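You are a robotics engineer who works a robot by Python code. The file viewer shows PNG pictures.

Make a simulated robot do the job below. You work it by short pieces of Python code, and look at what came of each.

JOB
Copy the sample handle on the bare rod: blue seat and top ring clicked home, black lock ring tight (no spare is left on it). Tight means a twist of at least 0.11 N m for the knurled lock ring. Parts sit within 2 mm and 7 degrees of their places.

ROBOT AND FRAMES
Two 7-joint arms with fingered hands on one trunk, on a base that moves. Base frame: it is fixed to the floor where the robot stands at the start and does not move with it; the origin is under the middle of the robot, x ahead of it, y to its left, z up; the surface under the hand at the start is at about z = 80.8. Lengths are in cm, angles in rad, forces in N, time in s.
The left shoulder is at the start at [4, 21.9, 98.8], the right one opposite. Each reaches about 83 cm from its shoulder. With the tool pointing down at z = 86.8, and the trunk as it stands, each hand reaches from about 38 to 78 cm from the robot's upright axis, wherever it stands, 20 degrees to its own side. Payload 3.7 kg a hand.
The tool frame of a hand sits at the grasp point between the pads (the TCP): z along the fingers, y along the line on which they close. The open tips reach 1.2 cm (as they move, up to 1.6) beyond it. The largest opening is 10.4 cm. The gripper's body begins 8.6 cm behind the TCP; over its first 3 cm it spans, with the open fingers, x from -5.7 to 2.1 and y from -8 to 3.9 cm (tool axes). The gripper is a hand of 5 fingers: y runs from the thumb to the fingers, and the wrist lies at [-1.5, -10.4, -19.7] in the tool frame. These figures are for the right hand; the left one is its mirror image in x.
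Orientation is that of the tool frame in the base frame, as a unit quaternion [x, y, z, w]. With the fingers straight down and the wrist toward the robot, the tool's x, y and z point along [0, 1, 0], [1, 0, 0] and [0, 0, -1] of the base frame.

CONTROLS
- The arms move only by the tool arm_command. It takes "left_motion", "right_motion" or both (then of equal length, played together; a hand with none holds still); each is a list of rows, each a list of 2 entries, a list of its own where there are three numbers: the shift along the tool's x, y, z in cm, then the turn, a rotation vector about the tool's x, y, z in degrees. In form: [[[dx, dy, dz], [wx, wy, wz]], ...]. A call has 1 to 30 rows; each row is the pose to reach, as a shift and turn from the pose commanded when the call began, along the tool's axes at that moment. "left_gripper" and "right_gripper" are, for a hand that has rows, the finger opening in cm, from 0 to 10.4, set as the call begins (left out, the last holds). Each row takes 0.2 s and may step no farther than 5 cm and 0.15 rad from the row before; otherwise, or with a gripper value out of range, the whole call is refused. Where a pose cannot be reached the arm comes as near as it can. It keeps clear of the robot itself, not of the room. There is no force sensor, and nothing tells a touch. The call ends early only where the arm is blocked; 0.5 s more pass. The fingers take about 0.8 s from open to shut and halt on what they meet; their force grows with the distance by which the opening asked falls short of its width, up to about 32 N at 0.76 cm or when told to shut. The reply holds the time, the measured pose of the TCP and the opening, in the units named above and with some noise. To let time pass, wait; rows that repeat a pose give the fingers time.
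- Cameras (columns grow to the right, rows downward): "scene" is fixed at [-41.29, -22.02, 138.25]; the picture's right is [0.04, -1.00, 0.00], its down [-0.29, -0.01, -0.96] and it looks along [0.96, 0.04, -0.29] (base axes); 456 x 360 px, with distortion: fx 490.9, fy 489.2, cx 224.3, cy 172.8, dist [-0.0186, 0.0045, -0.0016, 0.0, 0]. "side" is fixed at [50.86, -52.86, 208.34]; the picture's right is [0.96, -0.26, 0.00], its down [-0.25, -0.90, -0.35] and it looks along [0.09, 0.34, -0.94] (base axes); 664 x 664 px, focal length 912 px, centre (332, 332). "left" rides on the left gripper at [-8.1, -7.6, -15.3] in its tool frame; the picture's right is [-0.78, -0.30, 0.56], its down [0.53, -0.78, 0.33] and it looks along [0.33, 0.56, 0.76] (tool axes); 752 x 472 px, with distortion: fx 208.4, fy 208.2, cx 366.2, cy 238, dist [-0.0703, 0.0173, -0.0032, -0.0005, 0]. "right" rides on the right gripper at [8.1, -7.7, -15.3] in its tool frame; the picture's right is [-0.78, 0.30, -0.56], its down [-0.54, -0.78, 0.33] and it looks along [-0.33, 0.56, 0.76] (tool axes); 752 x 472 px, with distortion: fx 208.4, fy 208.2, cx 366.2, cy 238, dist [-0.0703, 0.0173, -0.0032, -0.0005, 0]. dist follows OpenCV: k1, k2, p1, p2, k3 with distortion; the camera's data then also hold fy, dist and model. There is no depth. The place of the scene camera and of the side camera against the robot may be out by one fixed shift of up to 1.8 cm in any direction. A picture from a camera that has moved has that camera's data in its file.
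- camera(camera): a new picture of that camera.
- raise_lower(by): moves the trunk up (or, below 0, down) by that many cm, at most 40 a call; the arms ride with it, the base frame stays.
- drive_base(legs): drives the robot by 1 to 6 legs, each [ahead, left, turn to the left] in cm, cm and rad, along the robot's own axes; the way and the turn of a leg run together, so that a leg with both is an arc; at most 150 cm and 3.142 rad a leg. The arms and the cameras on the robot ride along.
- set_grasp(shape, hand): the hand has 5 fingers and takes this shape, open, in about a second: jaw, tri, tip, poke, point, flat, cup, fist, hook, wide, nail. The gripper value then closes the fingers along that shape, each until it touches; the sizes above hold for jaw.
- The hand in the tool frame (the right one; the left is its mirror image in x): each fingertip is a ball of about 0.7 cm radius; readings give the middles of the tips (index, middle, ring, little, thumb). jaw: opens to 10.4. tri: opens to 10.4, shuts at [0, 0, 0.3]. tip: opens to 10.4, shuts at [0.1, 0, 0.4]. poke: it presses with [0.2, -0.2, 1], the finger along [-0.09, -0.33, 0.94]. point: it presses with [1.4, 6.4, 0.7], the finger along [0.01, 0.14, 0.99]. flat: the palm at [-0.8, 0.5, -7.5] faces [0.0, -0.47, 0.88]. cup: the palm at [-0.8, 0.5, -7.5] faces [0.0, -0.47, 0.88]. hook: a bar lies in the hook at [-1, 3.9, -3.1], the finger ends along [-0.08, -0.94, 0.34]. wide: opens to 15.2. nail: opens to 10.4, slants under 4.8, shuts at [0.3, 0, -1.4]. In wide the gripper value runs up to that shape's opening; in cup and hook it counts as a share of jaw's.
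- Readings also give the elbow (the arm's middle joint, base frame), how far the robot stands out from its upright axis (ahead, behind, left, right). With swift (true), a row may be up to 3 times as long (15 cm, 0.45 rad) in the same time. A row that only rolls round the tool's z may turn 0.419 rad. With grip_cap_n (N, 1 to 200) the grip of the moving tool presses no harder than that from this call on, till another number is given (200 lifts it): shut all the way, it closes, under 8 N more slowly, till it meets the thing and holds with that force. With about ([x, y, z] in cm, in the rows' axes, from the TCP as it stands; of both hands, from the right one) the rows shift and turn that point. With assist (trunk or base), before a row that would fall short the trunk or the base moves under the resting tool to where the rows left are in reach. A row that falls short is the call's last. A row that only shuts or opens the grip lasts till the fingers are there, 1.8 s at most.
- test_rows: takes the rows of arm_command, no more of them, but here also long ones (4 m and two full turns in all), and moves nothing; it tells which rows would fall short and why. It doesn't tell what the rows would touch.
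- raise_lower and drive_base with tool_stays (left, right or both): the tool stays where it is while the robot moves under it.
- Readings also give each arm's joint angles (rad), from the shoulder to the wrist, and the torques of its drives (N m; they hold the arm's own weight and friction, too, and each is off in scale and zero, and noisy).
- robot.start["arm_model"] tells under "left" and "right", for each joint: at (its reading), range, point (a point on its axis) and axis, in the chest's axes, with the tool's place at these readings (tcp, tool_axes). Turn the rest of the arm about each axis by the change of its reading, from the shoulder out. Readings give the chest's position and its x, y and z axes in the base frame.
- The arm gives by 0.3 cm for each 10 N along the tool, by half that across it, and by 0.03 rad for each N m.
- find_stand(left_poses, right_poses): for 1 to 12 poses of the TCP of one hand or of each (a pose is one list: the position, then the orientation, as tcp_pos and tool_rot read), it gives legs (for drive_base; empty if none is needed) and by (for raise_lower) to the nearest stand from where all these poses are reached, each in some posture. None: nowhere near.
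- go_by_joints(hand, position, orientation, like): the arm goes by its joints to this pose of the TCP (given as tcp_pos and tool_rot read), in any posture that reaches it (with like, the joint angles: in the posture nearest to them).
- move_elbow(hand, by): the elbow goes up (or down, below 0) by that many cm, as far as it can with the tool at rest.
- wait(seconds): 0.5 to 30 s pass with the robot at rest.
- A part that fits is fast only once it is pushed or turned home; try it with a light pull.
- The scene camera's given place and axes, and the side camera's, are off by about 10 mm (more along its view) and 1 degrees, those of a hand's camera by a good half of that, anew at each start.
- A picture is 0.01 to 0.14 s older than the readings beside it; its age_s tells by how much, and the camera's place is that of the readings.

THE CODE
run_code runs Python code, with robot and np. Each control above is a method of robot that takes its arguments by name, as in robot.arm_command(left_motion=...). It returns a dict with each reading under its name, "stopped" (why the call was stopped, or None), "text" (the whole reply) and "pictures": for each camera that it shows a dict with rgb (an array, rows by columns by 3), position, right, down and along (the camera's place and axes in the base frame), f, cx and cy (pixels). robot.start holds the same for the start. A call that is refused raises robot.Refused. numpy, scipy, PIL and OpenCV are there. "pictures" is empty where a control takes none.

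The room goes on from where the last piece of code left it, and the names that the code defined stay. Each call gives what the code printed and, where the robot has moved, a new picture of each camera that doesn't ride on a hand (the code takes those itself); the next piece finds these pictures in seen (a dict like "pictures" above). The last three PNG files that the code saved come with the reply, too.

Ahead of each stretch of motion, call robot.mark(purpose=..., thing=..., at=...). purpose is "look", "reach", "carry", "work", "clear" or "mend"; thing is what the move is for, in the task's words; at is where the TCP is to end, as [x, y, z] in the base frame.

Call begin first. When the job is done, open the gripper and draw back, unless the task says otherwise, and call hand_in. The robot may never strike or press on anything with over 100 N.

Request:
begin()

```text
The code runs in /workdir/runs/start0.
clock: 0.0
left_tcp_pos: [53.02, 23.08, 105.92]
left_tool_rot: [0.707, 0.707, -0.001, 0.0]
left_gripper_width: 10.33
left_shape: jaw
left_fingertips: [[-0.61, 5.83, 0.3], [1.09, 5.88, 0.37], [2.79, 6.04, 0.06], [4.26, 5.71, -1.98], [0.0, -5.92, 0.23]]
left_joint angles: [1.73, 0.648, -0.843, 1.518, 1.136, -1.936, 0.648]
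left_joint torques: [15.06, -0.62, 5.25, 0.53, -0.54, 0.66, 0.08]
left_elbow: [29.56, 40.4, 103.97]
right_tcp_pos: [55.74, -20.7, 100.31]
right_tool_rot: [0.707, 0.707, -0.001, 0.0]
right_gripper_width: 10.36
right_shape: jaw
right_fingertips: [[0.64, 5.79, 0.22], [-1.08, 5.89, 0.5], [-2.82, 5.85, -0.01], [-4.29, 5.73, -1.87], [-0.03, -5.89, 0.21]]
right_joint angles: [1.66, 0.656, -0.972, 1.553, -2.018, 1.777, -2.424]
right_joint torques: [14.82, -1.58, 5.44, 1.11, -0.49, -0.65, 0.02]
right_elbow: [30.06, -39.93, 102.35]
trunk travel left (down, up): [-22.5, 24.6]
robot x, y, heading: [0.01, 0.27, 0.002]
stands out: [63.4, 42.7, 47.8, 47.9]
chest position: [0.23, 0.04, 98.68]
chest axes: [[1.0, 0.0, -0.002], [0.0, 1.0, -0.0001], [0.002, 0.0001, 1.0]]
at 0 s; pictures: scene, side
```

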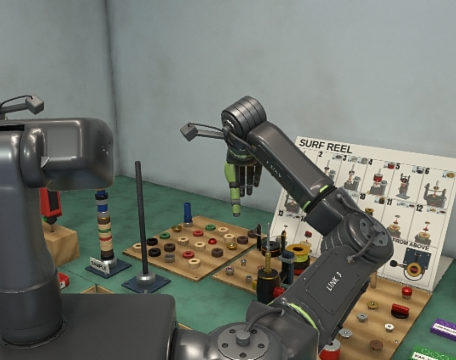

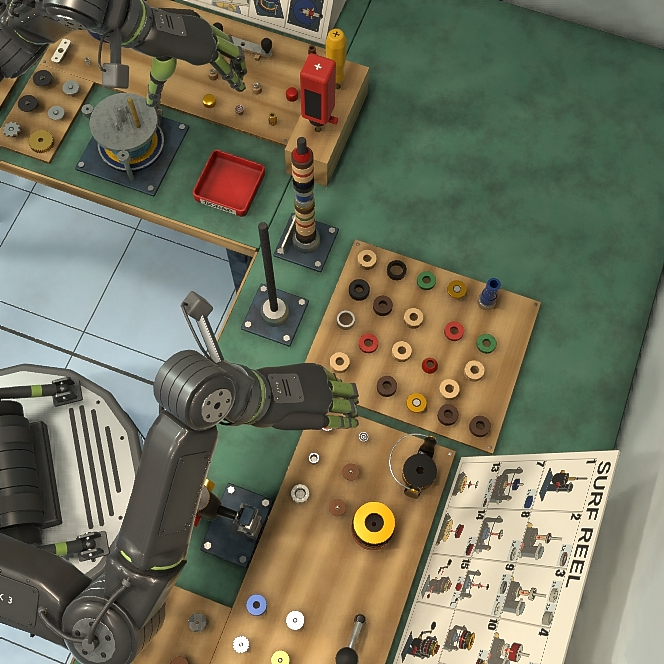

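```python
from PIL import Image
import cv2, pickle
print(robot.start.keys())
P={}
for c in ['scene','side','left','right']:
    r=robot.camera(camera=c)
    P[c]=r['pictures'][c]
    print(c,{k:v for k,v in P[c].items() if k!='rgb'})
def save(rgb,name,box=None,s=1):
    im=Image.fromarray(np.asarray(rgb).astype(np.uint8))
    if box: im=im.crop(box)
    im=im.resize((int(im.width*s),int(im.height*s)),Image.LANCZOS)
    im.save(name)
save(P['side']['rgb'],'a.png',(230,120,560,460),3.5)
save(P['left']['rgb'],'b.png',None,2)
save(P['right']['rgb'],'c.png',None,2)
print(robot.start['arm_model'])
```

```text
dict_keys(['stopped', 'text', 'clock', 'left_tcp_pos', 'left_tool_rot', 'left_gripper_width', 'left_shape', 'left_fingertips', 'left_joint angles', 'left_joint torques', 'left_elbow', 'right_tcp_pos', 'right_tool_rot', 'right_gripper_width', 'right_shape', 'right_fingertips', 'right_joint angles', 'right_joint torques', 'right_elbow', 'trunk travel left (down, up)', 'robot x, y, heading', 'stands out', 'chest position', 'chest axes', 'pictures', 'arm_model'])
scene {'position': array([-41.29, -22.02, 138.25]), 'right': array([ 0.0425, -0.9991,  0.    ]), 'down': array([-0.2892, -0.0123, -0.9572]), 'along': array([ 0.9563,  0.0407, -0.2895]), 'f': 490.9, 'cx': 224.3, 'cy': 172.8, 'fy': 489.2, 'dist': array([-0.0186,  0.0045, -0.0016,  0.    ,  0.    ]), 'model': 'radial', 'age_s': 0.038}
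side {'position': array([ 50.86, -52.86, 208.34]), 'right': array([ 0.9646, -0.2636,  0.    ]), 'down': array([-0.247 , -0.9039, -0.3493]), 'along': array([ 0.0921,  0.3369, -0.937 ]), 'f': 912.2, 'cx': 332.0, 'cy': 332.0, 'age_s': 0.031}
left {'position': array([ 45.33,  15.  , 121.28]), 'right': array([-0.2959, -0.7765, -0.5563]), 'down': array([-0.7778,  0.5339, -0.3316]), 'along': array([ 0.5545,  0.3346, -0.762 ]), 'f': 208.4, 'cx': 366.2, 'cy': 238.0, 'fy': 208.2, 'dist': array([-0.0703,  0.0173, -0.0032, -0.0005,  0.    ]), 'model': 'radial', 'age_s': 0.045}
right {'position': array([ 48.02, -12.77, 115.48]), 'right': array([ 0.2982, -0.7748,  0.5575]), 'down': array([-0.7766, -0.5366, -0.3302]), 'along': array([ 0.555 , -0.3345, -0.7617]), 'f': 208.4, 'cx': 366.2, 'cy': 238.0, 'fy': 208.2, 'dist': array([-0.0703,  0.0173, -0.0032, -0.0005,  0.    ]), 'model': 'radial', 'age_s': 0.053}
{'left': {'at': [1.7291, 0.64717, -0.84212, 1.51844, 1.13638, -1.93592, 0.64752], 'range': [[-1.15192, 2.96706], [-0.40143, 2.56563], [-2.56563, 2.56563], [0.03491, 2.51327], [-2.86234, 2.86234], [-2.00713, 2.00713], [-3.00197, 3.00197]], 'point': [[3.8, 15.06, 0.07], [3.8, 21.91, 0.07], [11.29, 27.65, 1.28], [29.46, 39.84, 5.57], [34.54, 35.84, 12.63], [42.08, 24.63, 27.26], [45.4, 24.63, 22.88]], 'axis': [[0.0, -1.0, -0.0001], [-0.1597, -0.0001, 0.9872], [-0.7875, -0.603, -0.1274], [0.5155, -0.5311, -0.6724], [-0.3786, 0.5628, -0.7348], [-0.4803, -0.7981, -0.3638], [-0.6039, 0.0, 0.7971]], 'slides': [False, False, False, False, False, False, False], 'tcp': [52.57, 23.13, 7.56], 'tool_axes': [[-0.0006, 1.0, -0.0005], [1.0, 0.0006, 0.0026], [0.0026, -0.0005, -1.0]]}, 'right': {'at': [1.65981, 0.65642, -0.97215, 1.55404, -2.01673, 1.7764, -2.42391], 'range': [[-1.15192, 2.96706], [-0.40143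, 2.56563], [-2.56563, 2.56563], [0.03491, 2.51327], [-2.86234, 2.86234], [-2.00713, 2.00713], [-3.00197, 3.00197]], 'point': [[3.8, -15.07, 0.07], [3.8, -21.92, 0.07], [11.31, -27.73, 0.75], [29.72, -39.97, 3.56], [35.63, -35.18, 9.39], [44.87, -22.36, 21.5], [48.19, -22.35, 17.12]], 'axis': [[0.0, -1.0, -0.0001], [0.091, 0.0001, -0.9959], [0.7889, -0.6103, 0.072], [-0.4177, -0.4465, 0.7913], [0.464, 0.644, 0.6083], [-0.5246, 0.7531, -0.3971], [0.604, 0.0005, -0.797]], 'slides': [False, False, False, False, False, False, False], 'tcp': [55.37, -20.85, 1.8], 'tool_axes': [[-0.0006, 1.0, 0.0002], [1.0, 0.0006, 0.0028], [0.0028, 0.0002, -1.0]]}}
at 0 s; pictures: a.png, b.png, c.png
```

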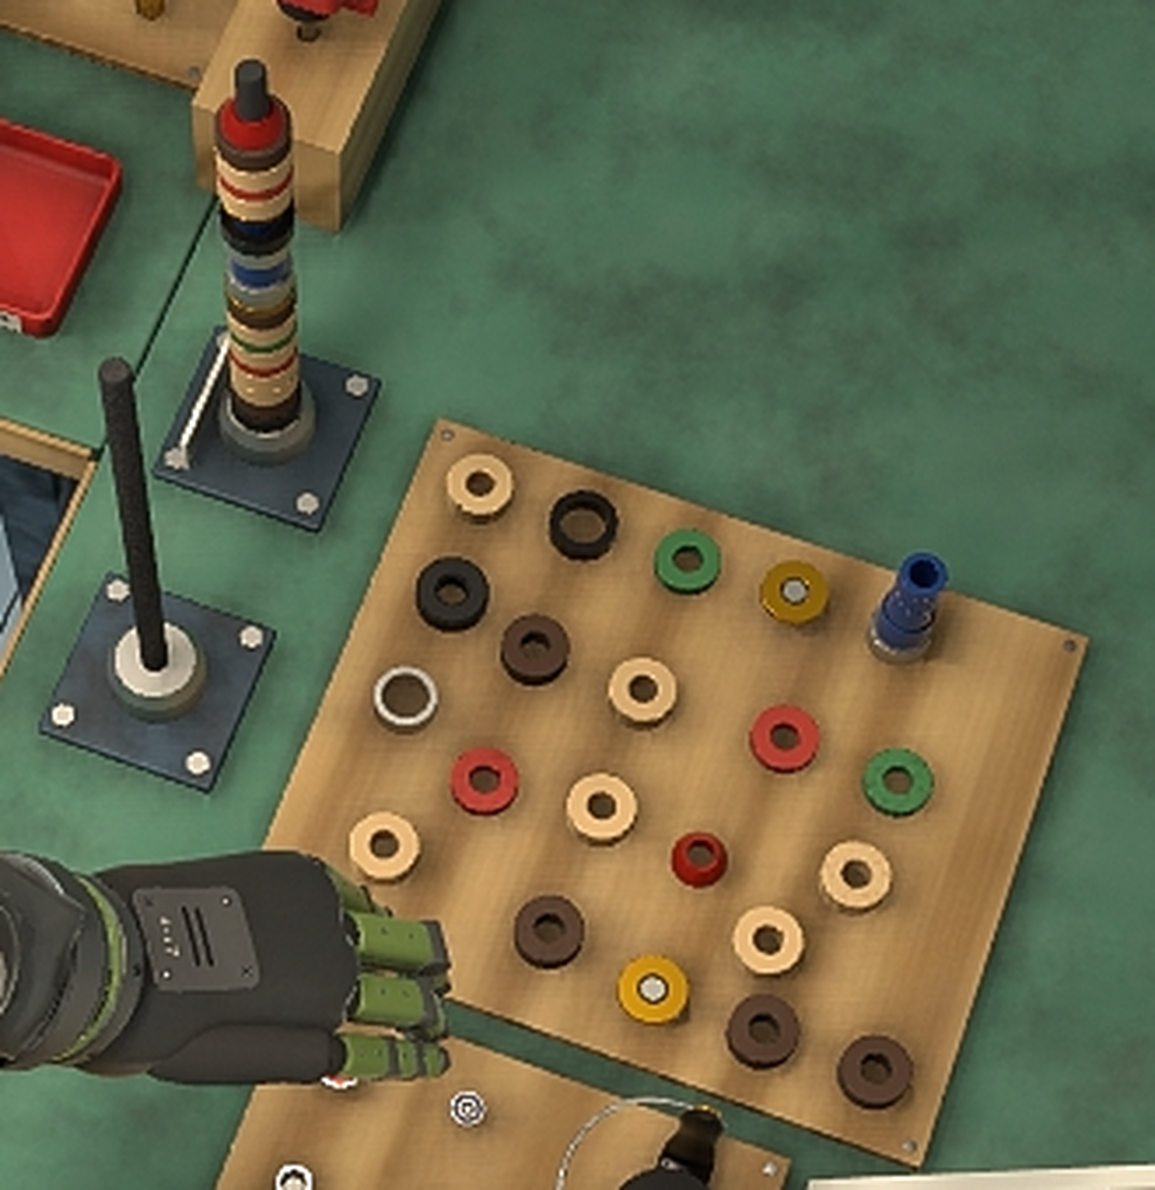

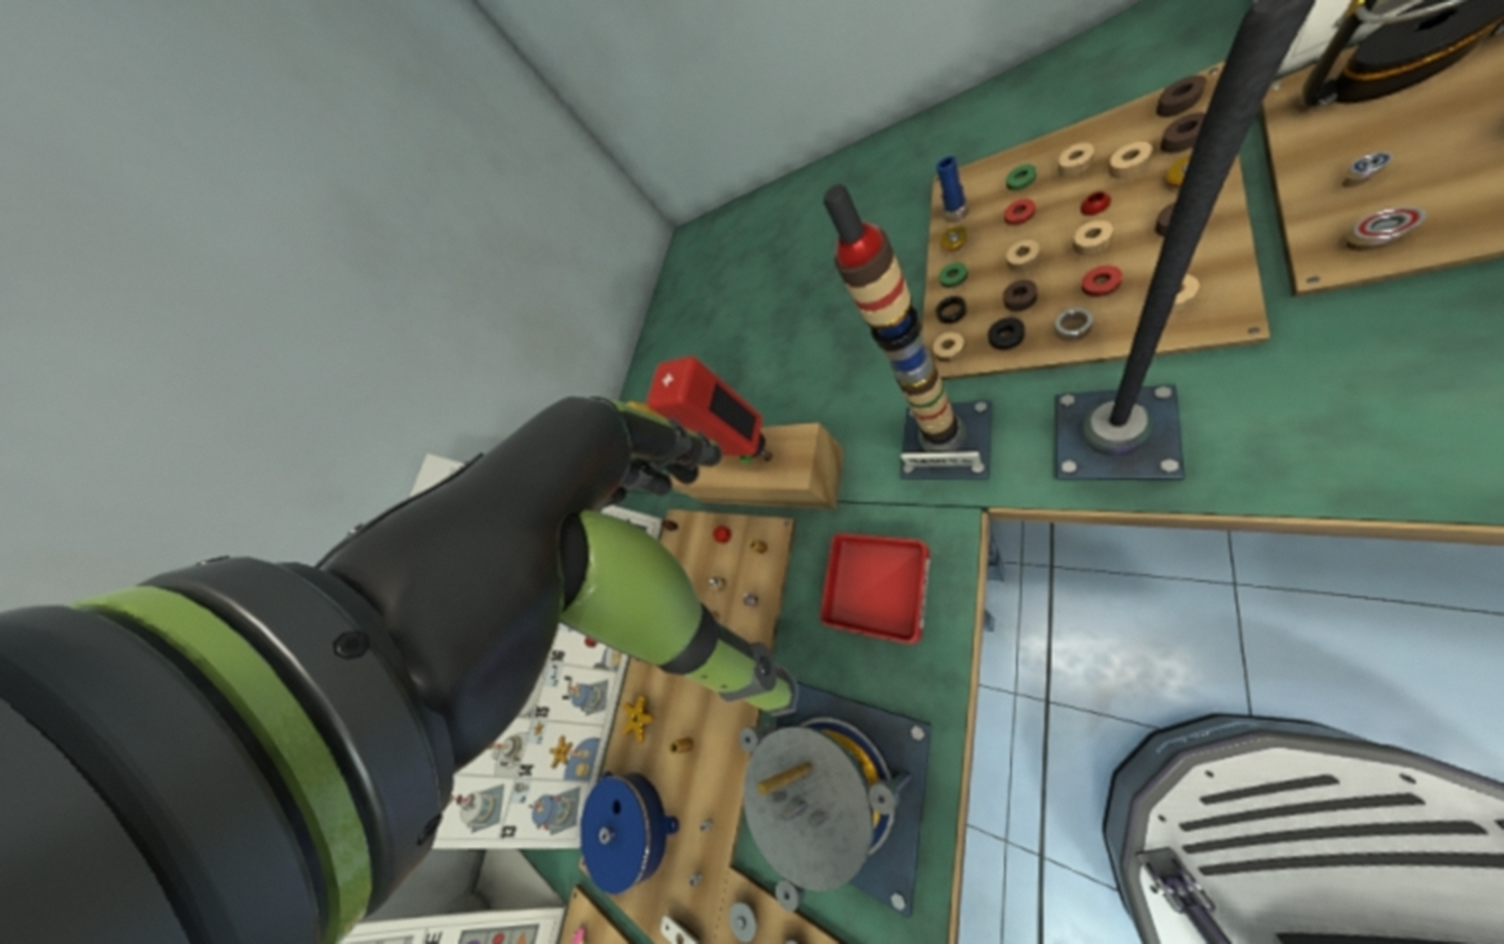

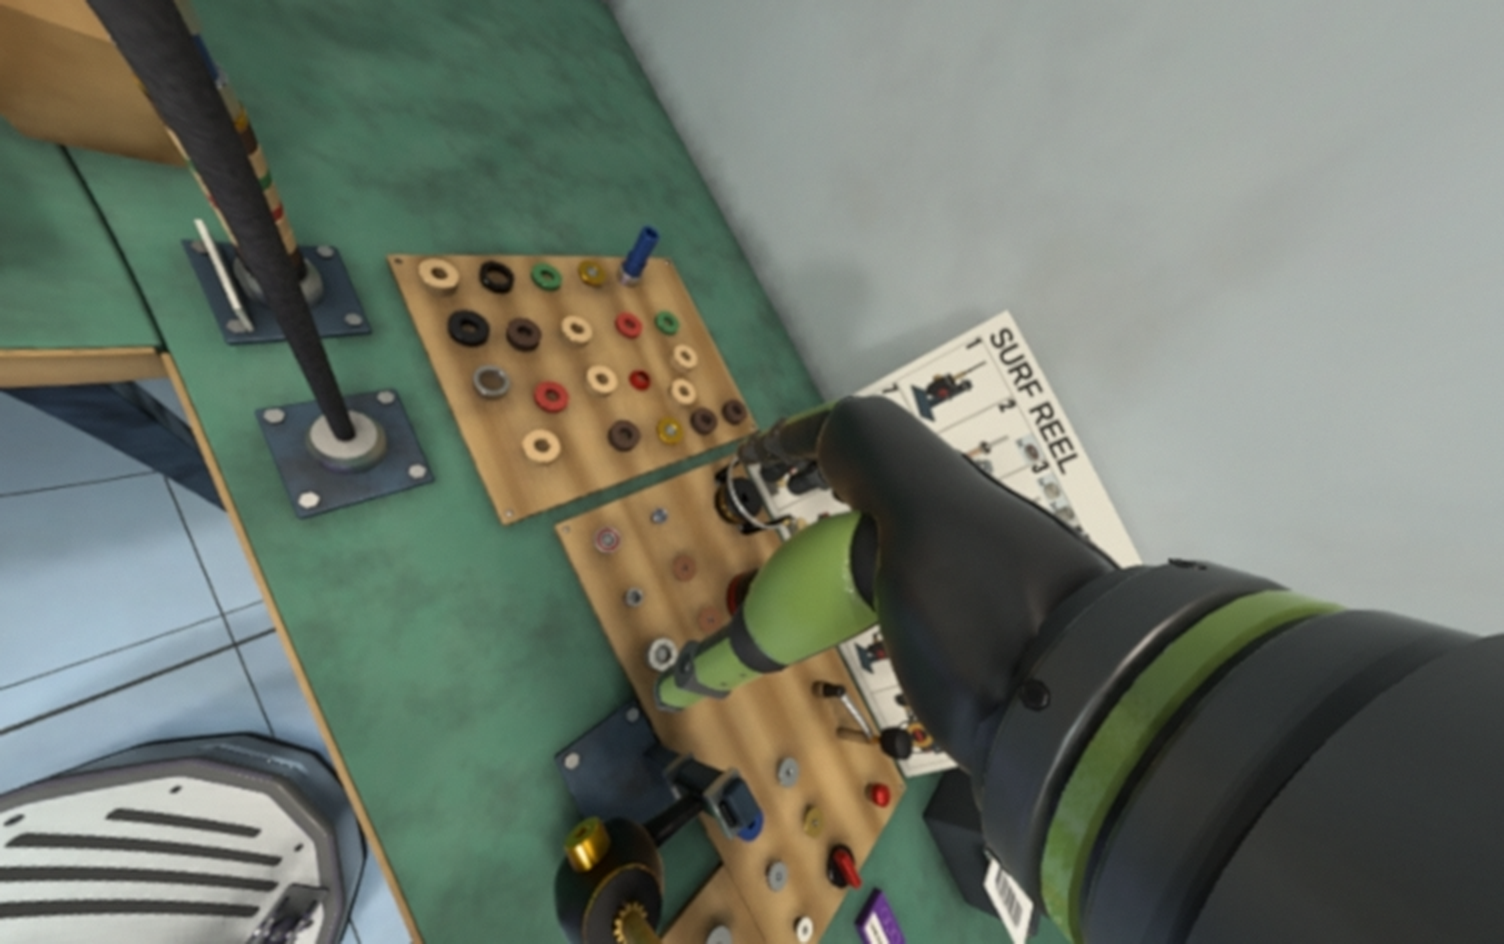

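```python
def avgpic(c,n=8):
    acc=None
    for i in range(n):
        p=robot.camera(camera=c)['pictures'][c]
        a=p['rgb'].astype(float)
        acc=a if acc is None else acc+a
    p=dict(p); p['rgb']=acc/n
    return p
P0={c:avgpic(c) for c in ['scene','side','left','right']}
save(P0['scene']['rgb'],'a.png',(75,175,175,300),9)
save(P0['side']['rgb'],'b.png',(270,130,340,275),9)
save(P0['left']['rgb'],'c.png',(400,80,510,245),8)
print(robot.wait.__doc__)
```

```text
None
at 0 s; pictures: a.png, b.png, c.png
```

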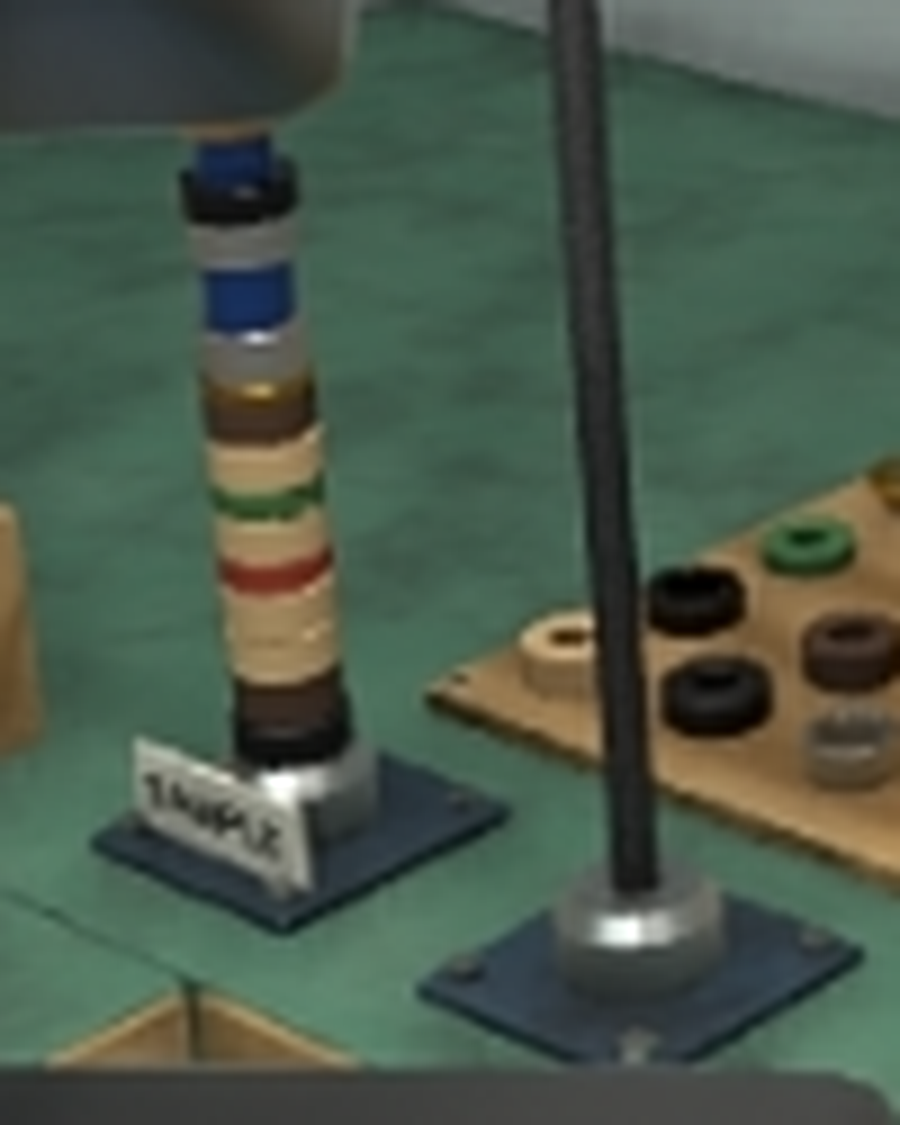

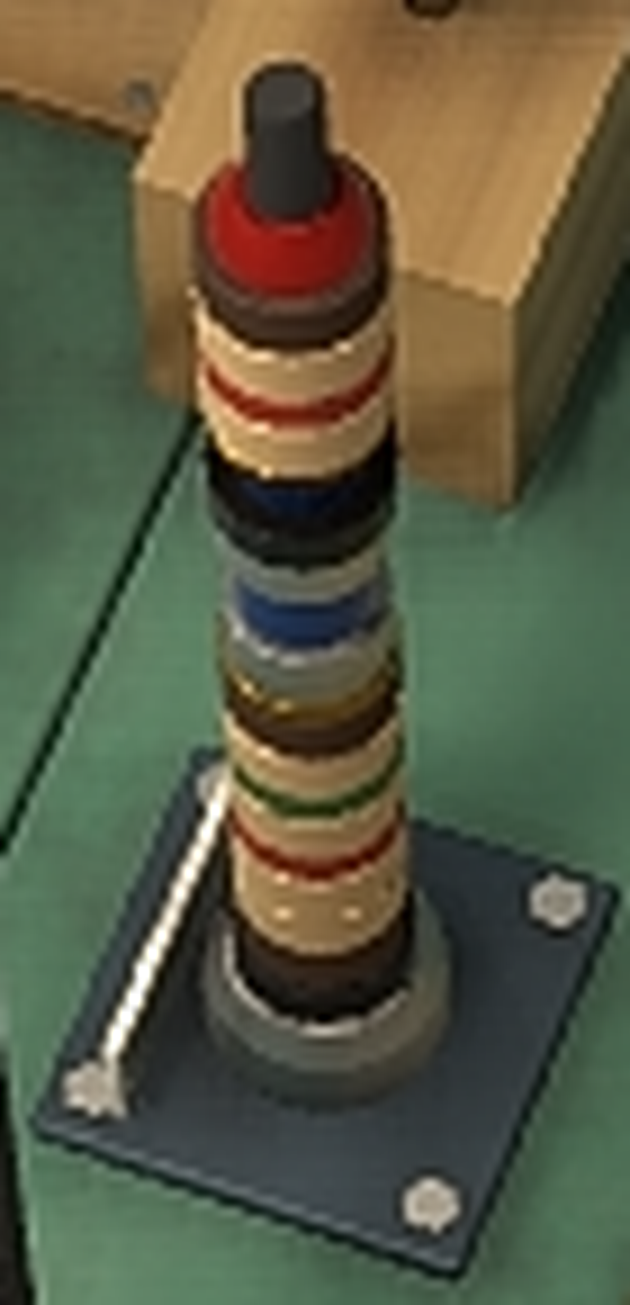

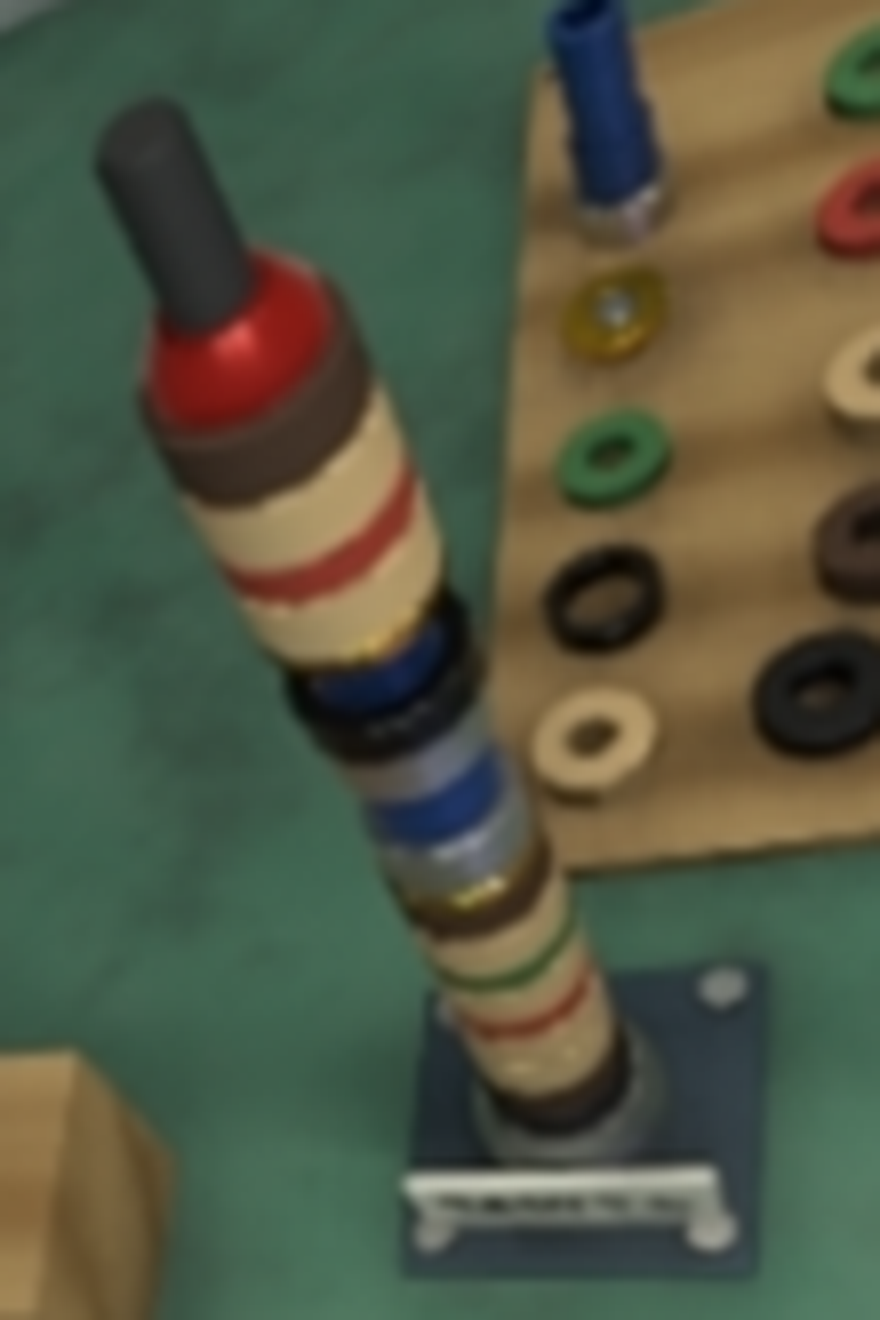

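```python
from scipy.spatial.transform import Rotation as Rot
from scipy.optimize import least_squares
from PIL import ImageDraw
def camR(p): return np.array([p['right'],p['down'],p['along']],float)
def Kof(p): return np.array([[p['f'],0,p['cx']],[0,p.get('fy',p['f']),p['cy']],[0,0,1.]])
def Dof(p): return np.array(p.get('dist',np.zeros(5)),float)
def proj(p,X):
    X=np.atleast_2d(np.array(X,float))
    c=(X-p['position'])@camR(p).T
    x=c[:,0]/c[:,2]; y=c[:,1]/c[:,2]
    k1,k2,p1,p2,k3=Dof(p); r2=x*x+y*y
    rad=1+k1*r2+k2*r2*r2+k3*r2**3
    xd=x*rad+2*p1*x*y+p2*(r2+2*x*x); yd=y*rad+p1*(r2+2*y*y)+2*p2*x*y
    return np.stack([p['f']*xd+p['cx'],p.get('fy',p['f'])*yd+p['cy']],1)
def ray(p,uv):
    uv=np.atleast_2d(np.array(uv,float))
    n=cv2.undistortPointsIter(uv.reshape(-1,1,2),Kof(p),Dof(p),None,None,(3,100,1e-9)).reshape(-1,2)
    d=np.c_[n,np.ones(len(n))]@camR(p)
    return d/np.linalg.norm(d,axis=1,keepdims=True)
def onz(p,uv,z):
    d=ray(p,uv); t=(z-p['position'][2])/d[:,2]
    return p['position']+d*t[:,None]
def tri(obs):
    A=np.zeros((3,3)); b=np.zeros(3)
    for p,uv in obs:
        d=ray(p,uv)[0]; M=np.eye(3)-np.outer(d,d); A+=M; b+=M@p['position']
    X=np.linalg.solve(A,b)
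    return X,[np.round(proj(p,X)[0]-uv,1) for p,uv in obs]
def grid(rgb,name,box,s,step=10,pts=None,gain=1.0):
    im=Image.fromarray(np.clip(np.asarray(rgb)*gain,0,255).astype(np.uint8)).crop(box)
    im=im.resize((int(im.width*s),int(im.height*s)),Image.BICUBIC)
    d=ImageDraw.Draw(im)
    if step:
      for x in range((box[0]//step+1)*step,box[2],step):
        X=(x-box[0]+.5)*s; d.line([(X,0),(X,8)],fill='yellow'); d.text((X+2,8),str(x),fill='yellow')
      for y in range((box[1]//step+1)*step,box[3],step):
        Y=(y-box[1]+.5)*s; d.line([(0,Y),(8,Y)],fill='yellow'); d.text((10,Y-4),str(y),fill='yellow')
    if pts is not None:
        for u,v in pts:
            X=(u-box[0]+.5)*s; Y=(v-box[1]+.5)*s
            d.ellipse([X-1.5,Y-1.5,X+1.5,Y+1.5],fill='cyan')
    im.save(name); return im
grid(P0['scene']['rgb'],'a.png',(120,190,270,300),9)
grid(P0['left']['rgb'],'b.png',(445,20,645,250),6)
grid(P0['right']['rgb'],'c.png',(80,100,390,270),5)
```

```text
at 0 s; pictures: a.png, b.png, c.png
```

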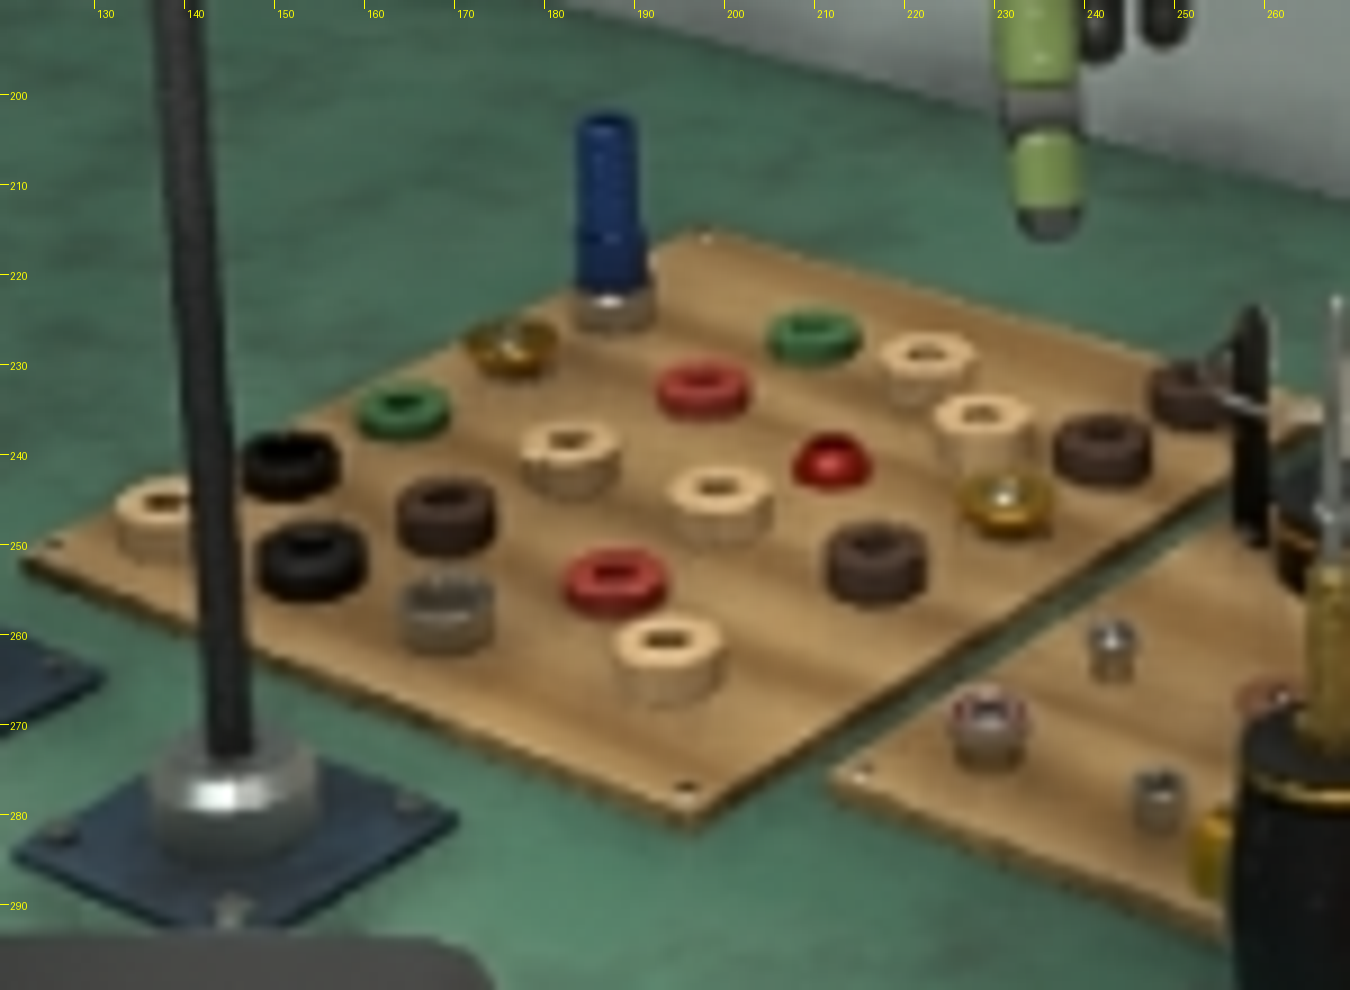

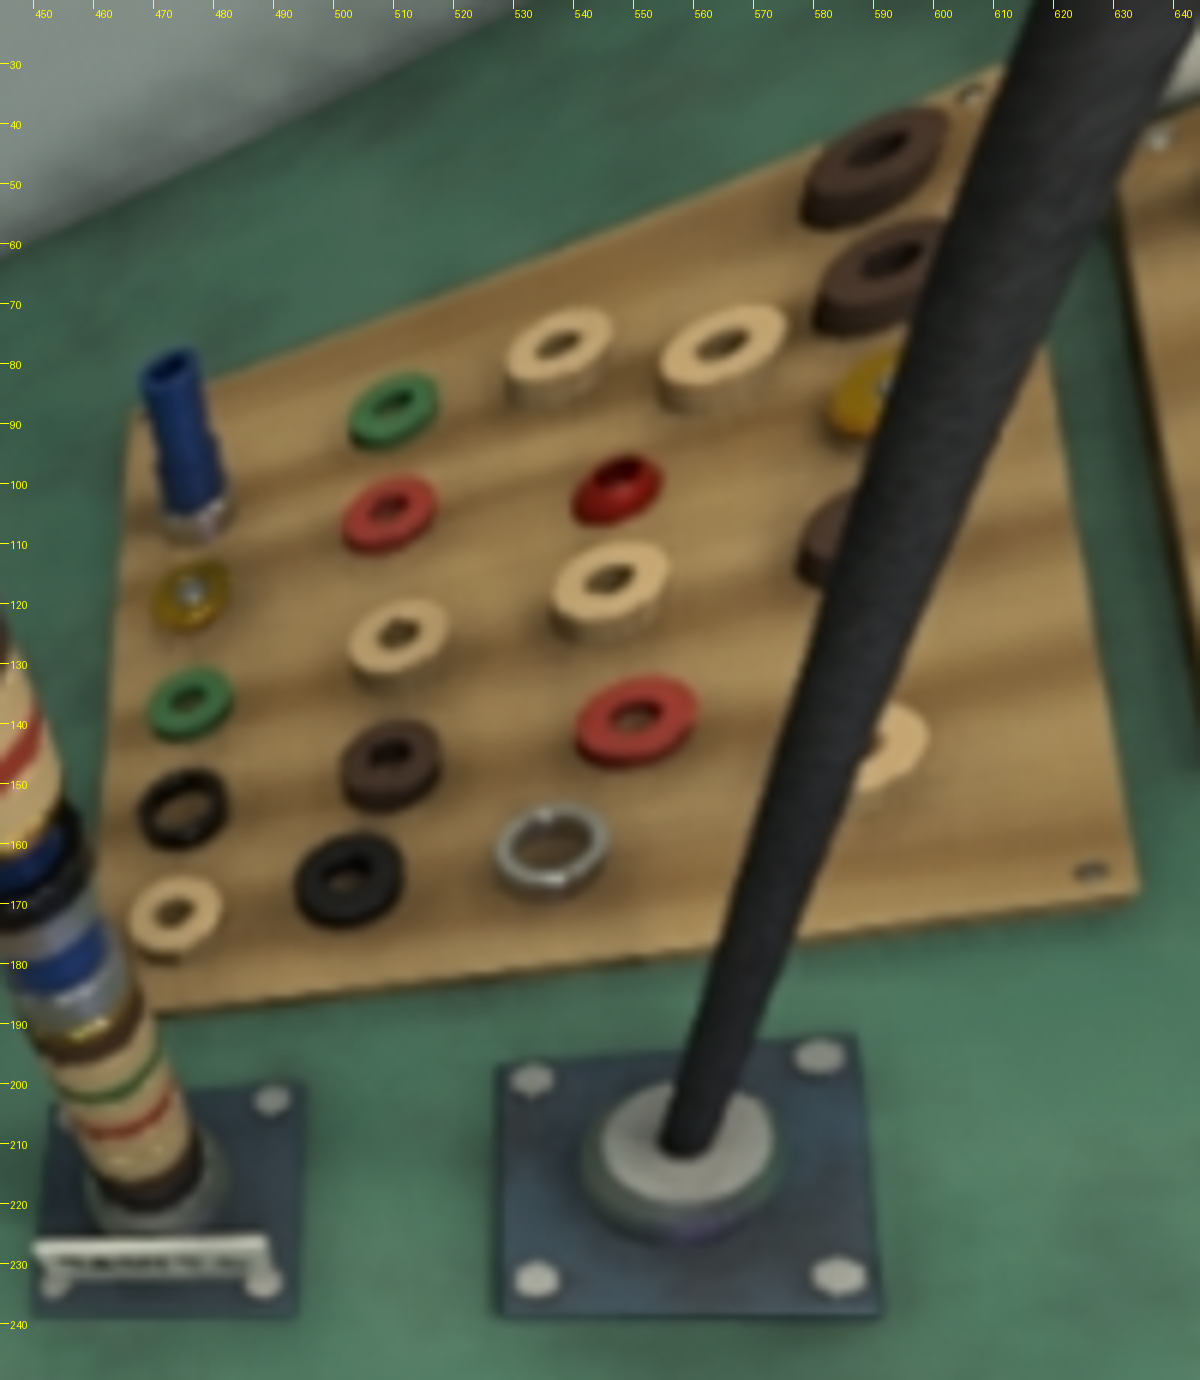

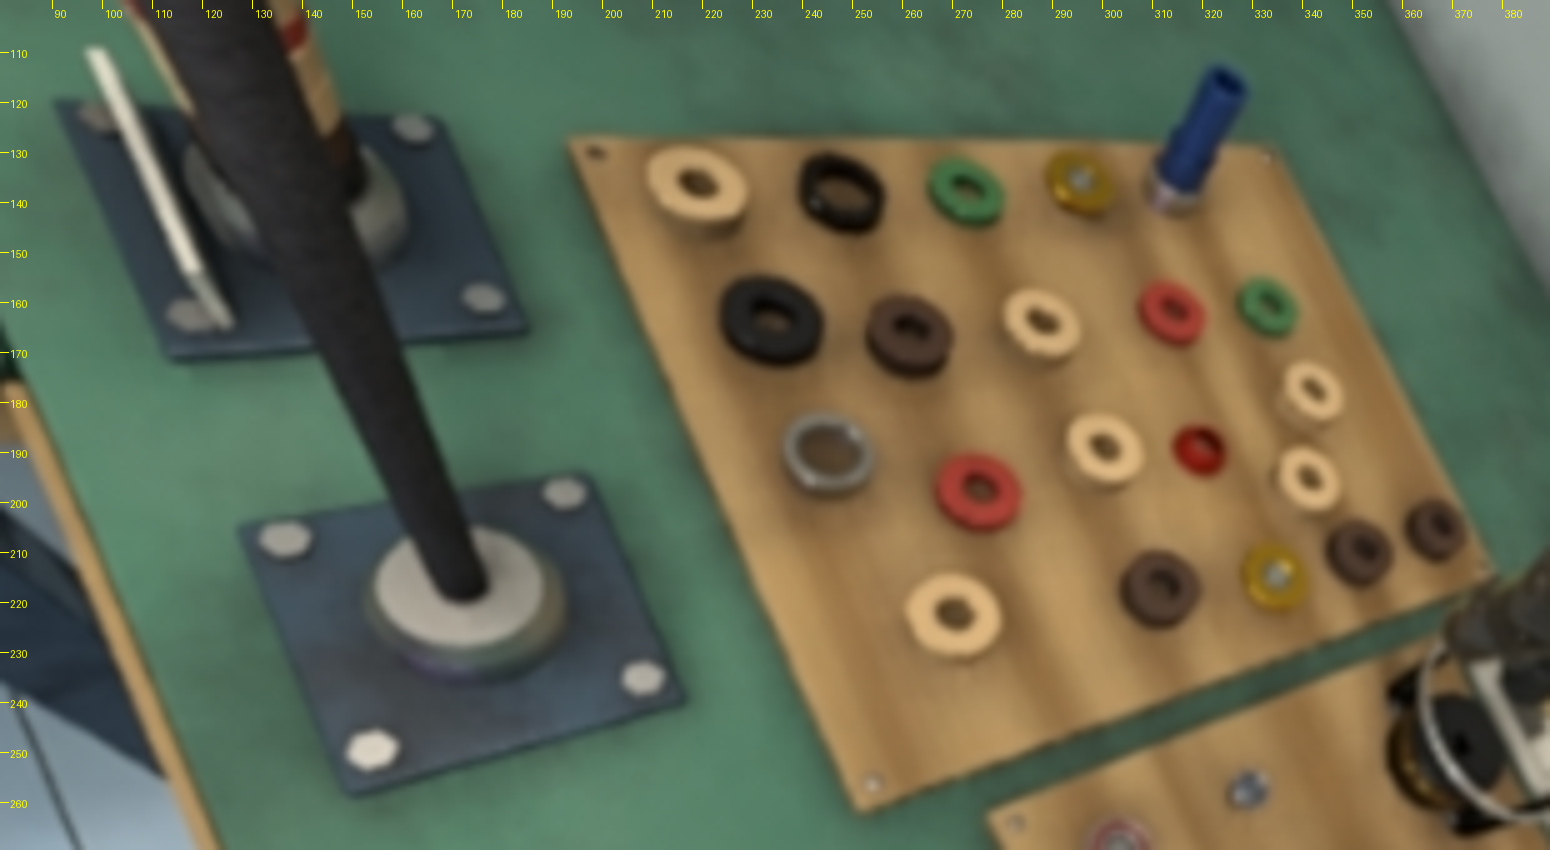

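```python
raw={
'side':((230,120),3.5,dict(corkA=(479,485),lock=(583,522),green1=(687,560),gold1=(794,592),seat=(925,573),black=(451,592),brown1=(535,646),corkB=(642,689),red1=(784,737),green2=(897,781),silver=(406,695),red2=(484,779),corkC=(601,805),cone=(699,853),corkD=(856,873),corkE=(384,844),corkF=(768,938),brown2=(549,929),gold2=(652,988),brown3=(763,1029),brown4=(875,1069),bNL=(117,590),bFL=(251,637),bNR=(63,714),bFR=(198,762),sFL=(357,385),sFR=(307,503),sNR=(177,457),rodtop=(116,373),samtop=(251,74),scNL=(446,435),scFL=(1070,646),scFR=(909,1146))),
'scene':((120,190),9,dict(corkA=(167,502),lock=(291,452),green1=(403,404),gold1=(512,343),seat=(606,121),black=(311,545),brown1=(446,498),corkB=(570,441),red1=(702,383),green2=(814,330),silver=(446,595),red2=(614,573),corkC=(719,487),cone=(832,442),corkD=(927,353),corkE=(667,639),corkF=(982,414),brown2=(876,545),gold2=(1005,497),brown3=(1102,437),bNL=(58,833),bFR=(409,801),bNR=(231,908),scNL=(55,545),scNR=(687,788),scFL=(705,235))),
'left':((445,20),6,dict(corkA=(175,913),lock=(183,804),green1=(189,700),gold1=(191,592),seat=(168,367),black=(349,874),brown1=(391,756),corkB=(398,634),red1=(390,508),green2=(394,405),silver=(553,842),red2=(636,716),corkC=(610,579),cone=(622,472),corkD=(559,344),corkF=(723,344),brown3=(890,263),brown4=(877,150),bNL=(537,1279),bFL=(532,1079),bNR=(838,1276),bFR=(820,1056),sFR=(272,1099),sNR=(262,1283),scNR=(1091,871),scFR=(970,95))),
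'right':((80,100),5,dict(corkA=(697,183),lock=(842,187),green1=(967,188),gold1=(1081,180),seat=(1226,85),black=(771,315),brown1=(909,329),corkB=(1042,321),red1=(1173,310),green2=(1269,303),silver=(827,451),red2=(979,488),corkC=(1105,447),cone=(1202,443),corkD=(1314,389),corkE=(953,613),corkF=(1309,478),brown2=(1162,585),gold2=(1276,575),brown3=(1362,549),brown4=(1438,525),bNL=(285,538),bFL=(564,492),bNR=(372,749),bFR=(643,677),sFL=(412,128),sFR=(483,297),sNR=(190,314),scNL=(596,152),scNR=(873,783),scFL=(1267,156)))}
OBS={c:{k:np.array(o)+np.array(v)/s-.5 for k,v in d.items()} for c,(o,s,d) in raw.items()}
OBS['left']['samtop']=np.array([400+143/8-.5,80+135/8-.5])
names=sorted({k for c in OBS for k in OBS[c]})
for k in names:
    ob=[(P0[c],OBS[c][k]) for c in OBS if k in OBS[c]]
    if len(ob)>1:
        X,e=tri(ob); print(k,np.round(X,2),e)
grid(P0['scene']['rgb'],'a.png',(110,90,280,230),7)
grid(P0['side']['rgb'],'b.png',(230,205,320,355),8)
grid(P0['side']['rgb'],'c.png',(100,0,280,130),7)
```

```text
bFL [6.098e+01 3.000e-02 8.025e+01] [array([ 3.3, -6.1]), array([3.1, 0.8]), array([1.4, 4. ])]
bFR [57.14 -4.93 82.17] [array([  1.5, -10.7]), array([2.5, 4.2]), array([ 6.8, -3.5]), array([-0.3,  0.6])]
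bNL [55.72  3.58 81.99] [array([ 1.7, -9.5]), array([2.9, 3.6]), array([ 5. , -2.4]), array([-3.6,  0.3])]
bNR [52.23 -1.38 82.02] [array([  2.2, -10. ]), array([2.6, 3.8]), array([ 6.4, -2.6]), array([-2. ,  1.5])]
black [69.21 -0.45 83.07] [array([ -0.5, -11. ]), array([2.8, 4.9]), array([ 4.9, -3.9]), array([-0.5, -1.9])]
brown1 [71.93 -3.78 83.19] [array([ -0.7, -11.4]), array([2.6, 5.1]), array([ 5. , -4.2]), array([ 0.6, -1.9])]
brown2 [ 68.44 -16.3   84.23] [array([ -3.1, -11.2]), array([3.2, 3.2]), array([5.2, 0.6])]
brown3 [ 76.39 -22.18  83.05] [array([  0.5, -13.3]), array([2. , 6.3]), array([ 8.3, -6.6]), array([ 3.2, -1.3])]
brown4 [ 80.99 -25.54  81.06] [array([ 4.5, -7.3]), array([4.3, 1.5]), array([1.4, 2. ])]
cone [ 75.97 -14.32  83.01] [array([ -0.5, -12.4]), array([2., 6.]), array([ 6. , -5.1]), array([ 2.7, -1.7])]
corkA [71.7   4.01 83.14] [array([ -0.7, -10.6]), array([3.1, 4.6]), array([ 4. , -3.6]), array([-1.6, -2.3])]
corkB [75.79 -6.82 83.17] [array([ -0.5, -11.7]), array([2.5, 5.3]), array([ 5.1, -4.4]), array([ 0.9, -1.8])]
corkC [ 72.66 -11.38  83.25] [array([ -0.1, -11.9]), array([2.2, 5.5]), array([ 6.2, -4.9]), array([ 1.7, -1.5])]
corkD [ 82.   -16.89  83.15] [array([ -0.3, -12.6]), array([2.2, 6.1]), array([ 5.5, -5.7]), array([ 2.2, -1.7])]
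corkE [ 62.98 -11.19  84.34] [array([ -2.3, -10.2]), array([3.6, 2.2]), array([3.8, 1.5])]
corkF [ 77.66 -18.65  83.18] [array([  0. , -12.6]), array([2.1, 6.1]), array([ 6.8, -6. ]), array([ 2.6, -1.5])]
gold1 [83.38 -4.17 82.89] [array([ -0.9, -11.4]), array([2.7, 5.3]), array([ 3.8, -4.2]), array([ 0.3, -2.3])]
gold2 [ 71.84 -19.73  84.03] [array([ -2.8, -11.4]), array([3.1, 3.5]), array([5. , 0.4])]
green1 [79.42 -1.43 82.61] [array([ -1.1, -11.2]), array([2.8, 5.2]), array([ 3.8, -4.1]), array([ 0.1, -2.3])]
green2 [ 85.06 -13.28  82.58] [array([ -0.6, -12.6]), array([2.4, 5.9]), array([ 4.5, -5. ]), array([ 1.8, -1.7])]
lock [75.55  1.28 82.84] [array([ -1. , -10.6]), array([2.7, 5. ]), array([ 3.9, -4.1]), array([-0.5, -2.4])]
red1 [ 81.02 -10.22  82.64] [array([ -0.8, -12.1]), array([2.6, 5.6]), array([ 4.6, -4.5]), array([ 1.4, -1.9])]
red2 [68.36 -8.86 82.77] [array([  0.1, -11.7]), array([2.3, 5. ]), array([ 6.2, -4.4]), array([ 1.3, -1. ])]
sFL [67.4   8.72 83.08] [array([-1.3, -2. ]), array([3.3, 1.8])]
sFR [64.92  5.57 80.33] [array([ 2.9, -6.1]), array([3.1, 0.2]), array([0.7, 3.7])]
sNR [59.9   9.25 80.23] [array([ 2.7, -5.8]), array([2.8, 0.1]), array([1. , 4.4])]
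samtop [ 64.21  10.   108.24] [array([ 1.8, -6.1]), array([8.6, 0.9])]
scFL [93.44 -9.64 82.78] [array([ -4.3, -10.5]), array([4. , 4.2]), array([ 3.6, -2.1])]
scFR [ 81.54 -29.09  79.74] [array([ 4.8, -4.8]), array([6.9, 0.1])]
scNL [70.62  6.43 82.88] [array([-2.5, -7.7]), array([5.3, 2.5]), array([-1. , -1.8])]
scNR [ 57.92 -11.11  82.68] [array([-1. ,  2.5]), array([ 6. , -4.5]), array([-1.4, -3. ])]
seat [87.37 -6.82 88.42] [array([ -1.3, -12. ]), array([2.9, 6.3]), array([ 3.8, -5. ]), array([ 1.4, -3.7])]
silver [66.1  -4.6  83.22] [array([ -0.1, -10.9]), array([2.5, 4.8]), array([ 5.8, -4. ]), array([ 0.5, -1.5])]
at 0 s; pictures: a.png, b.png, c.png
```

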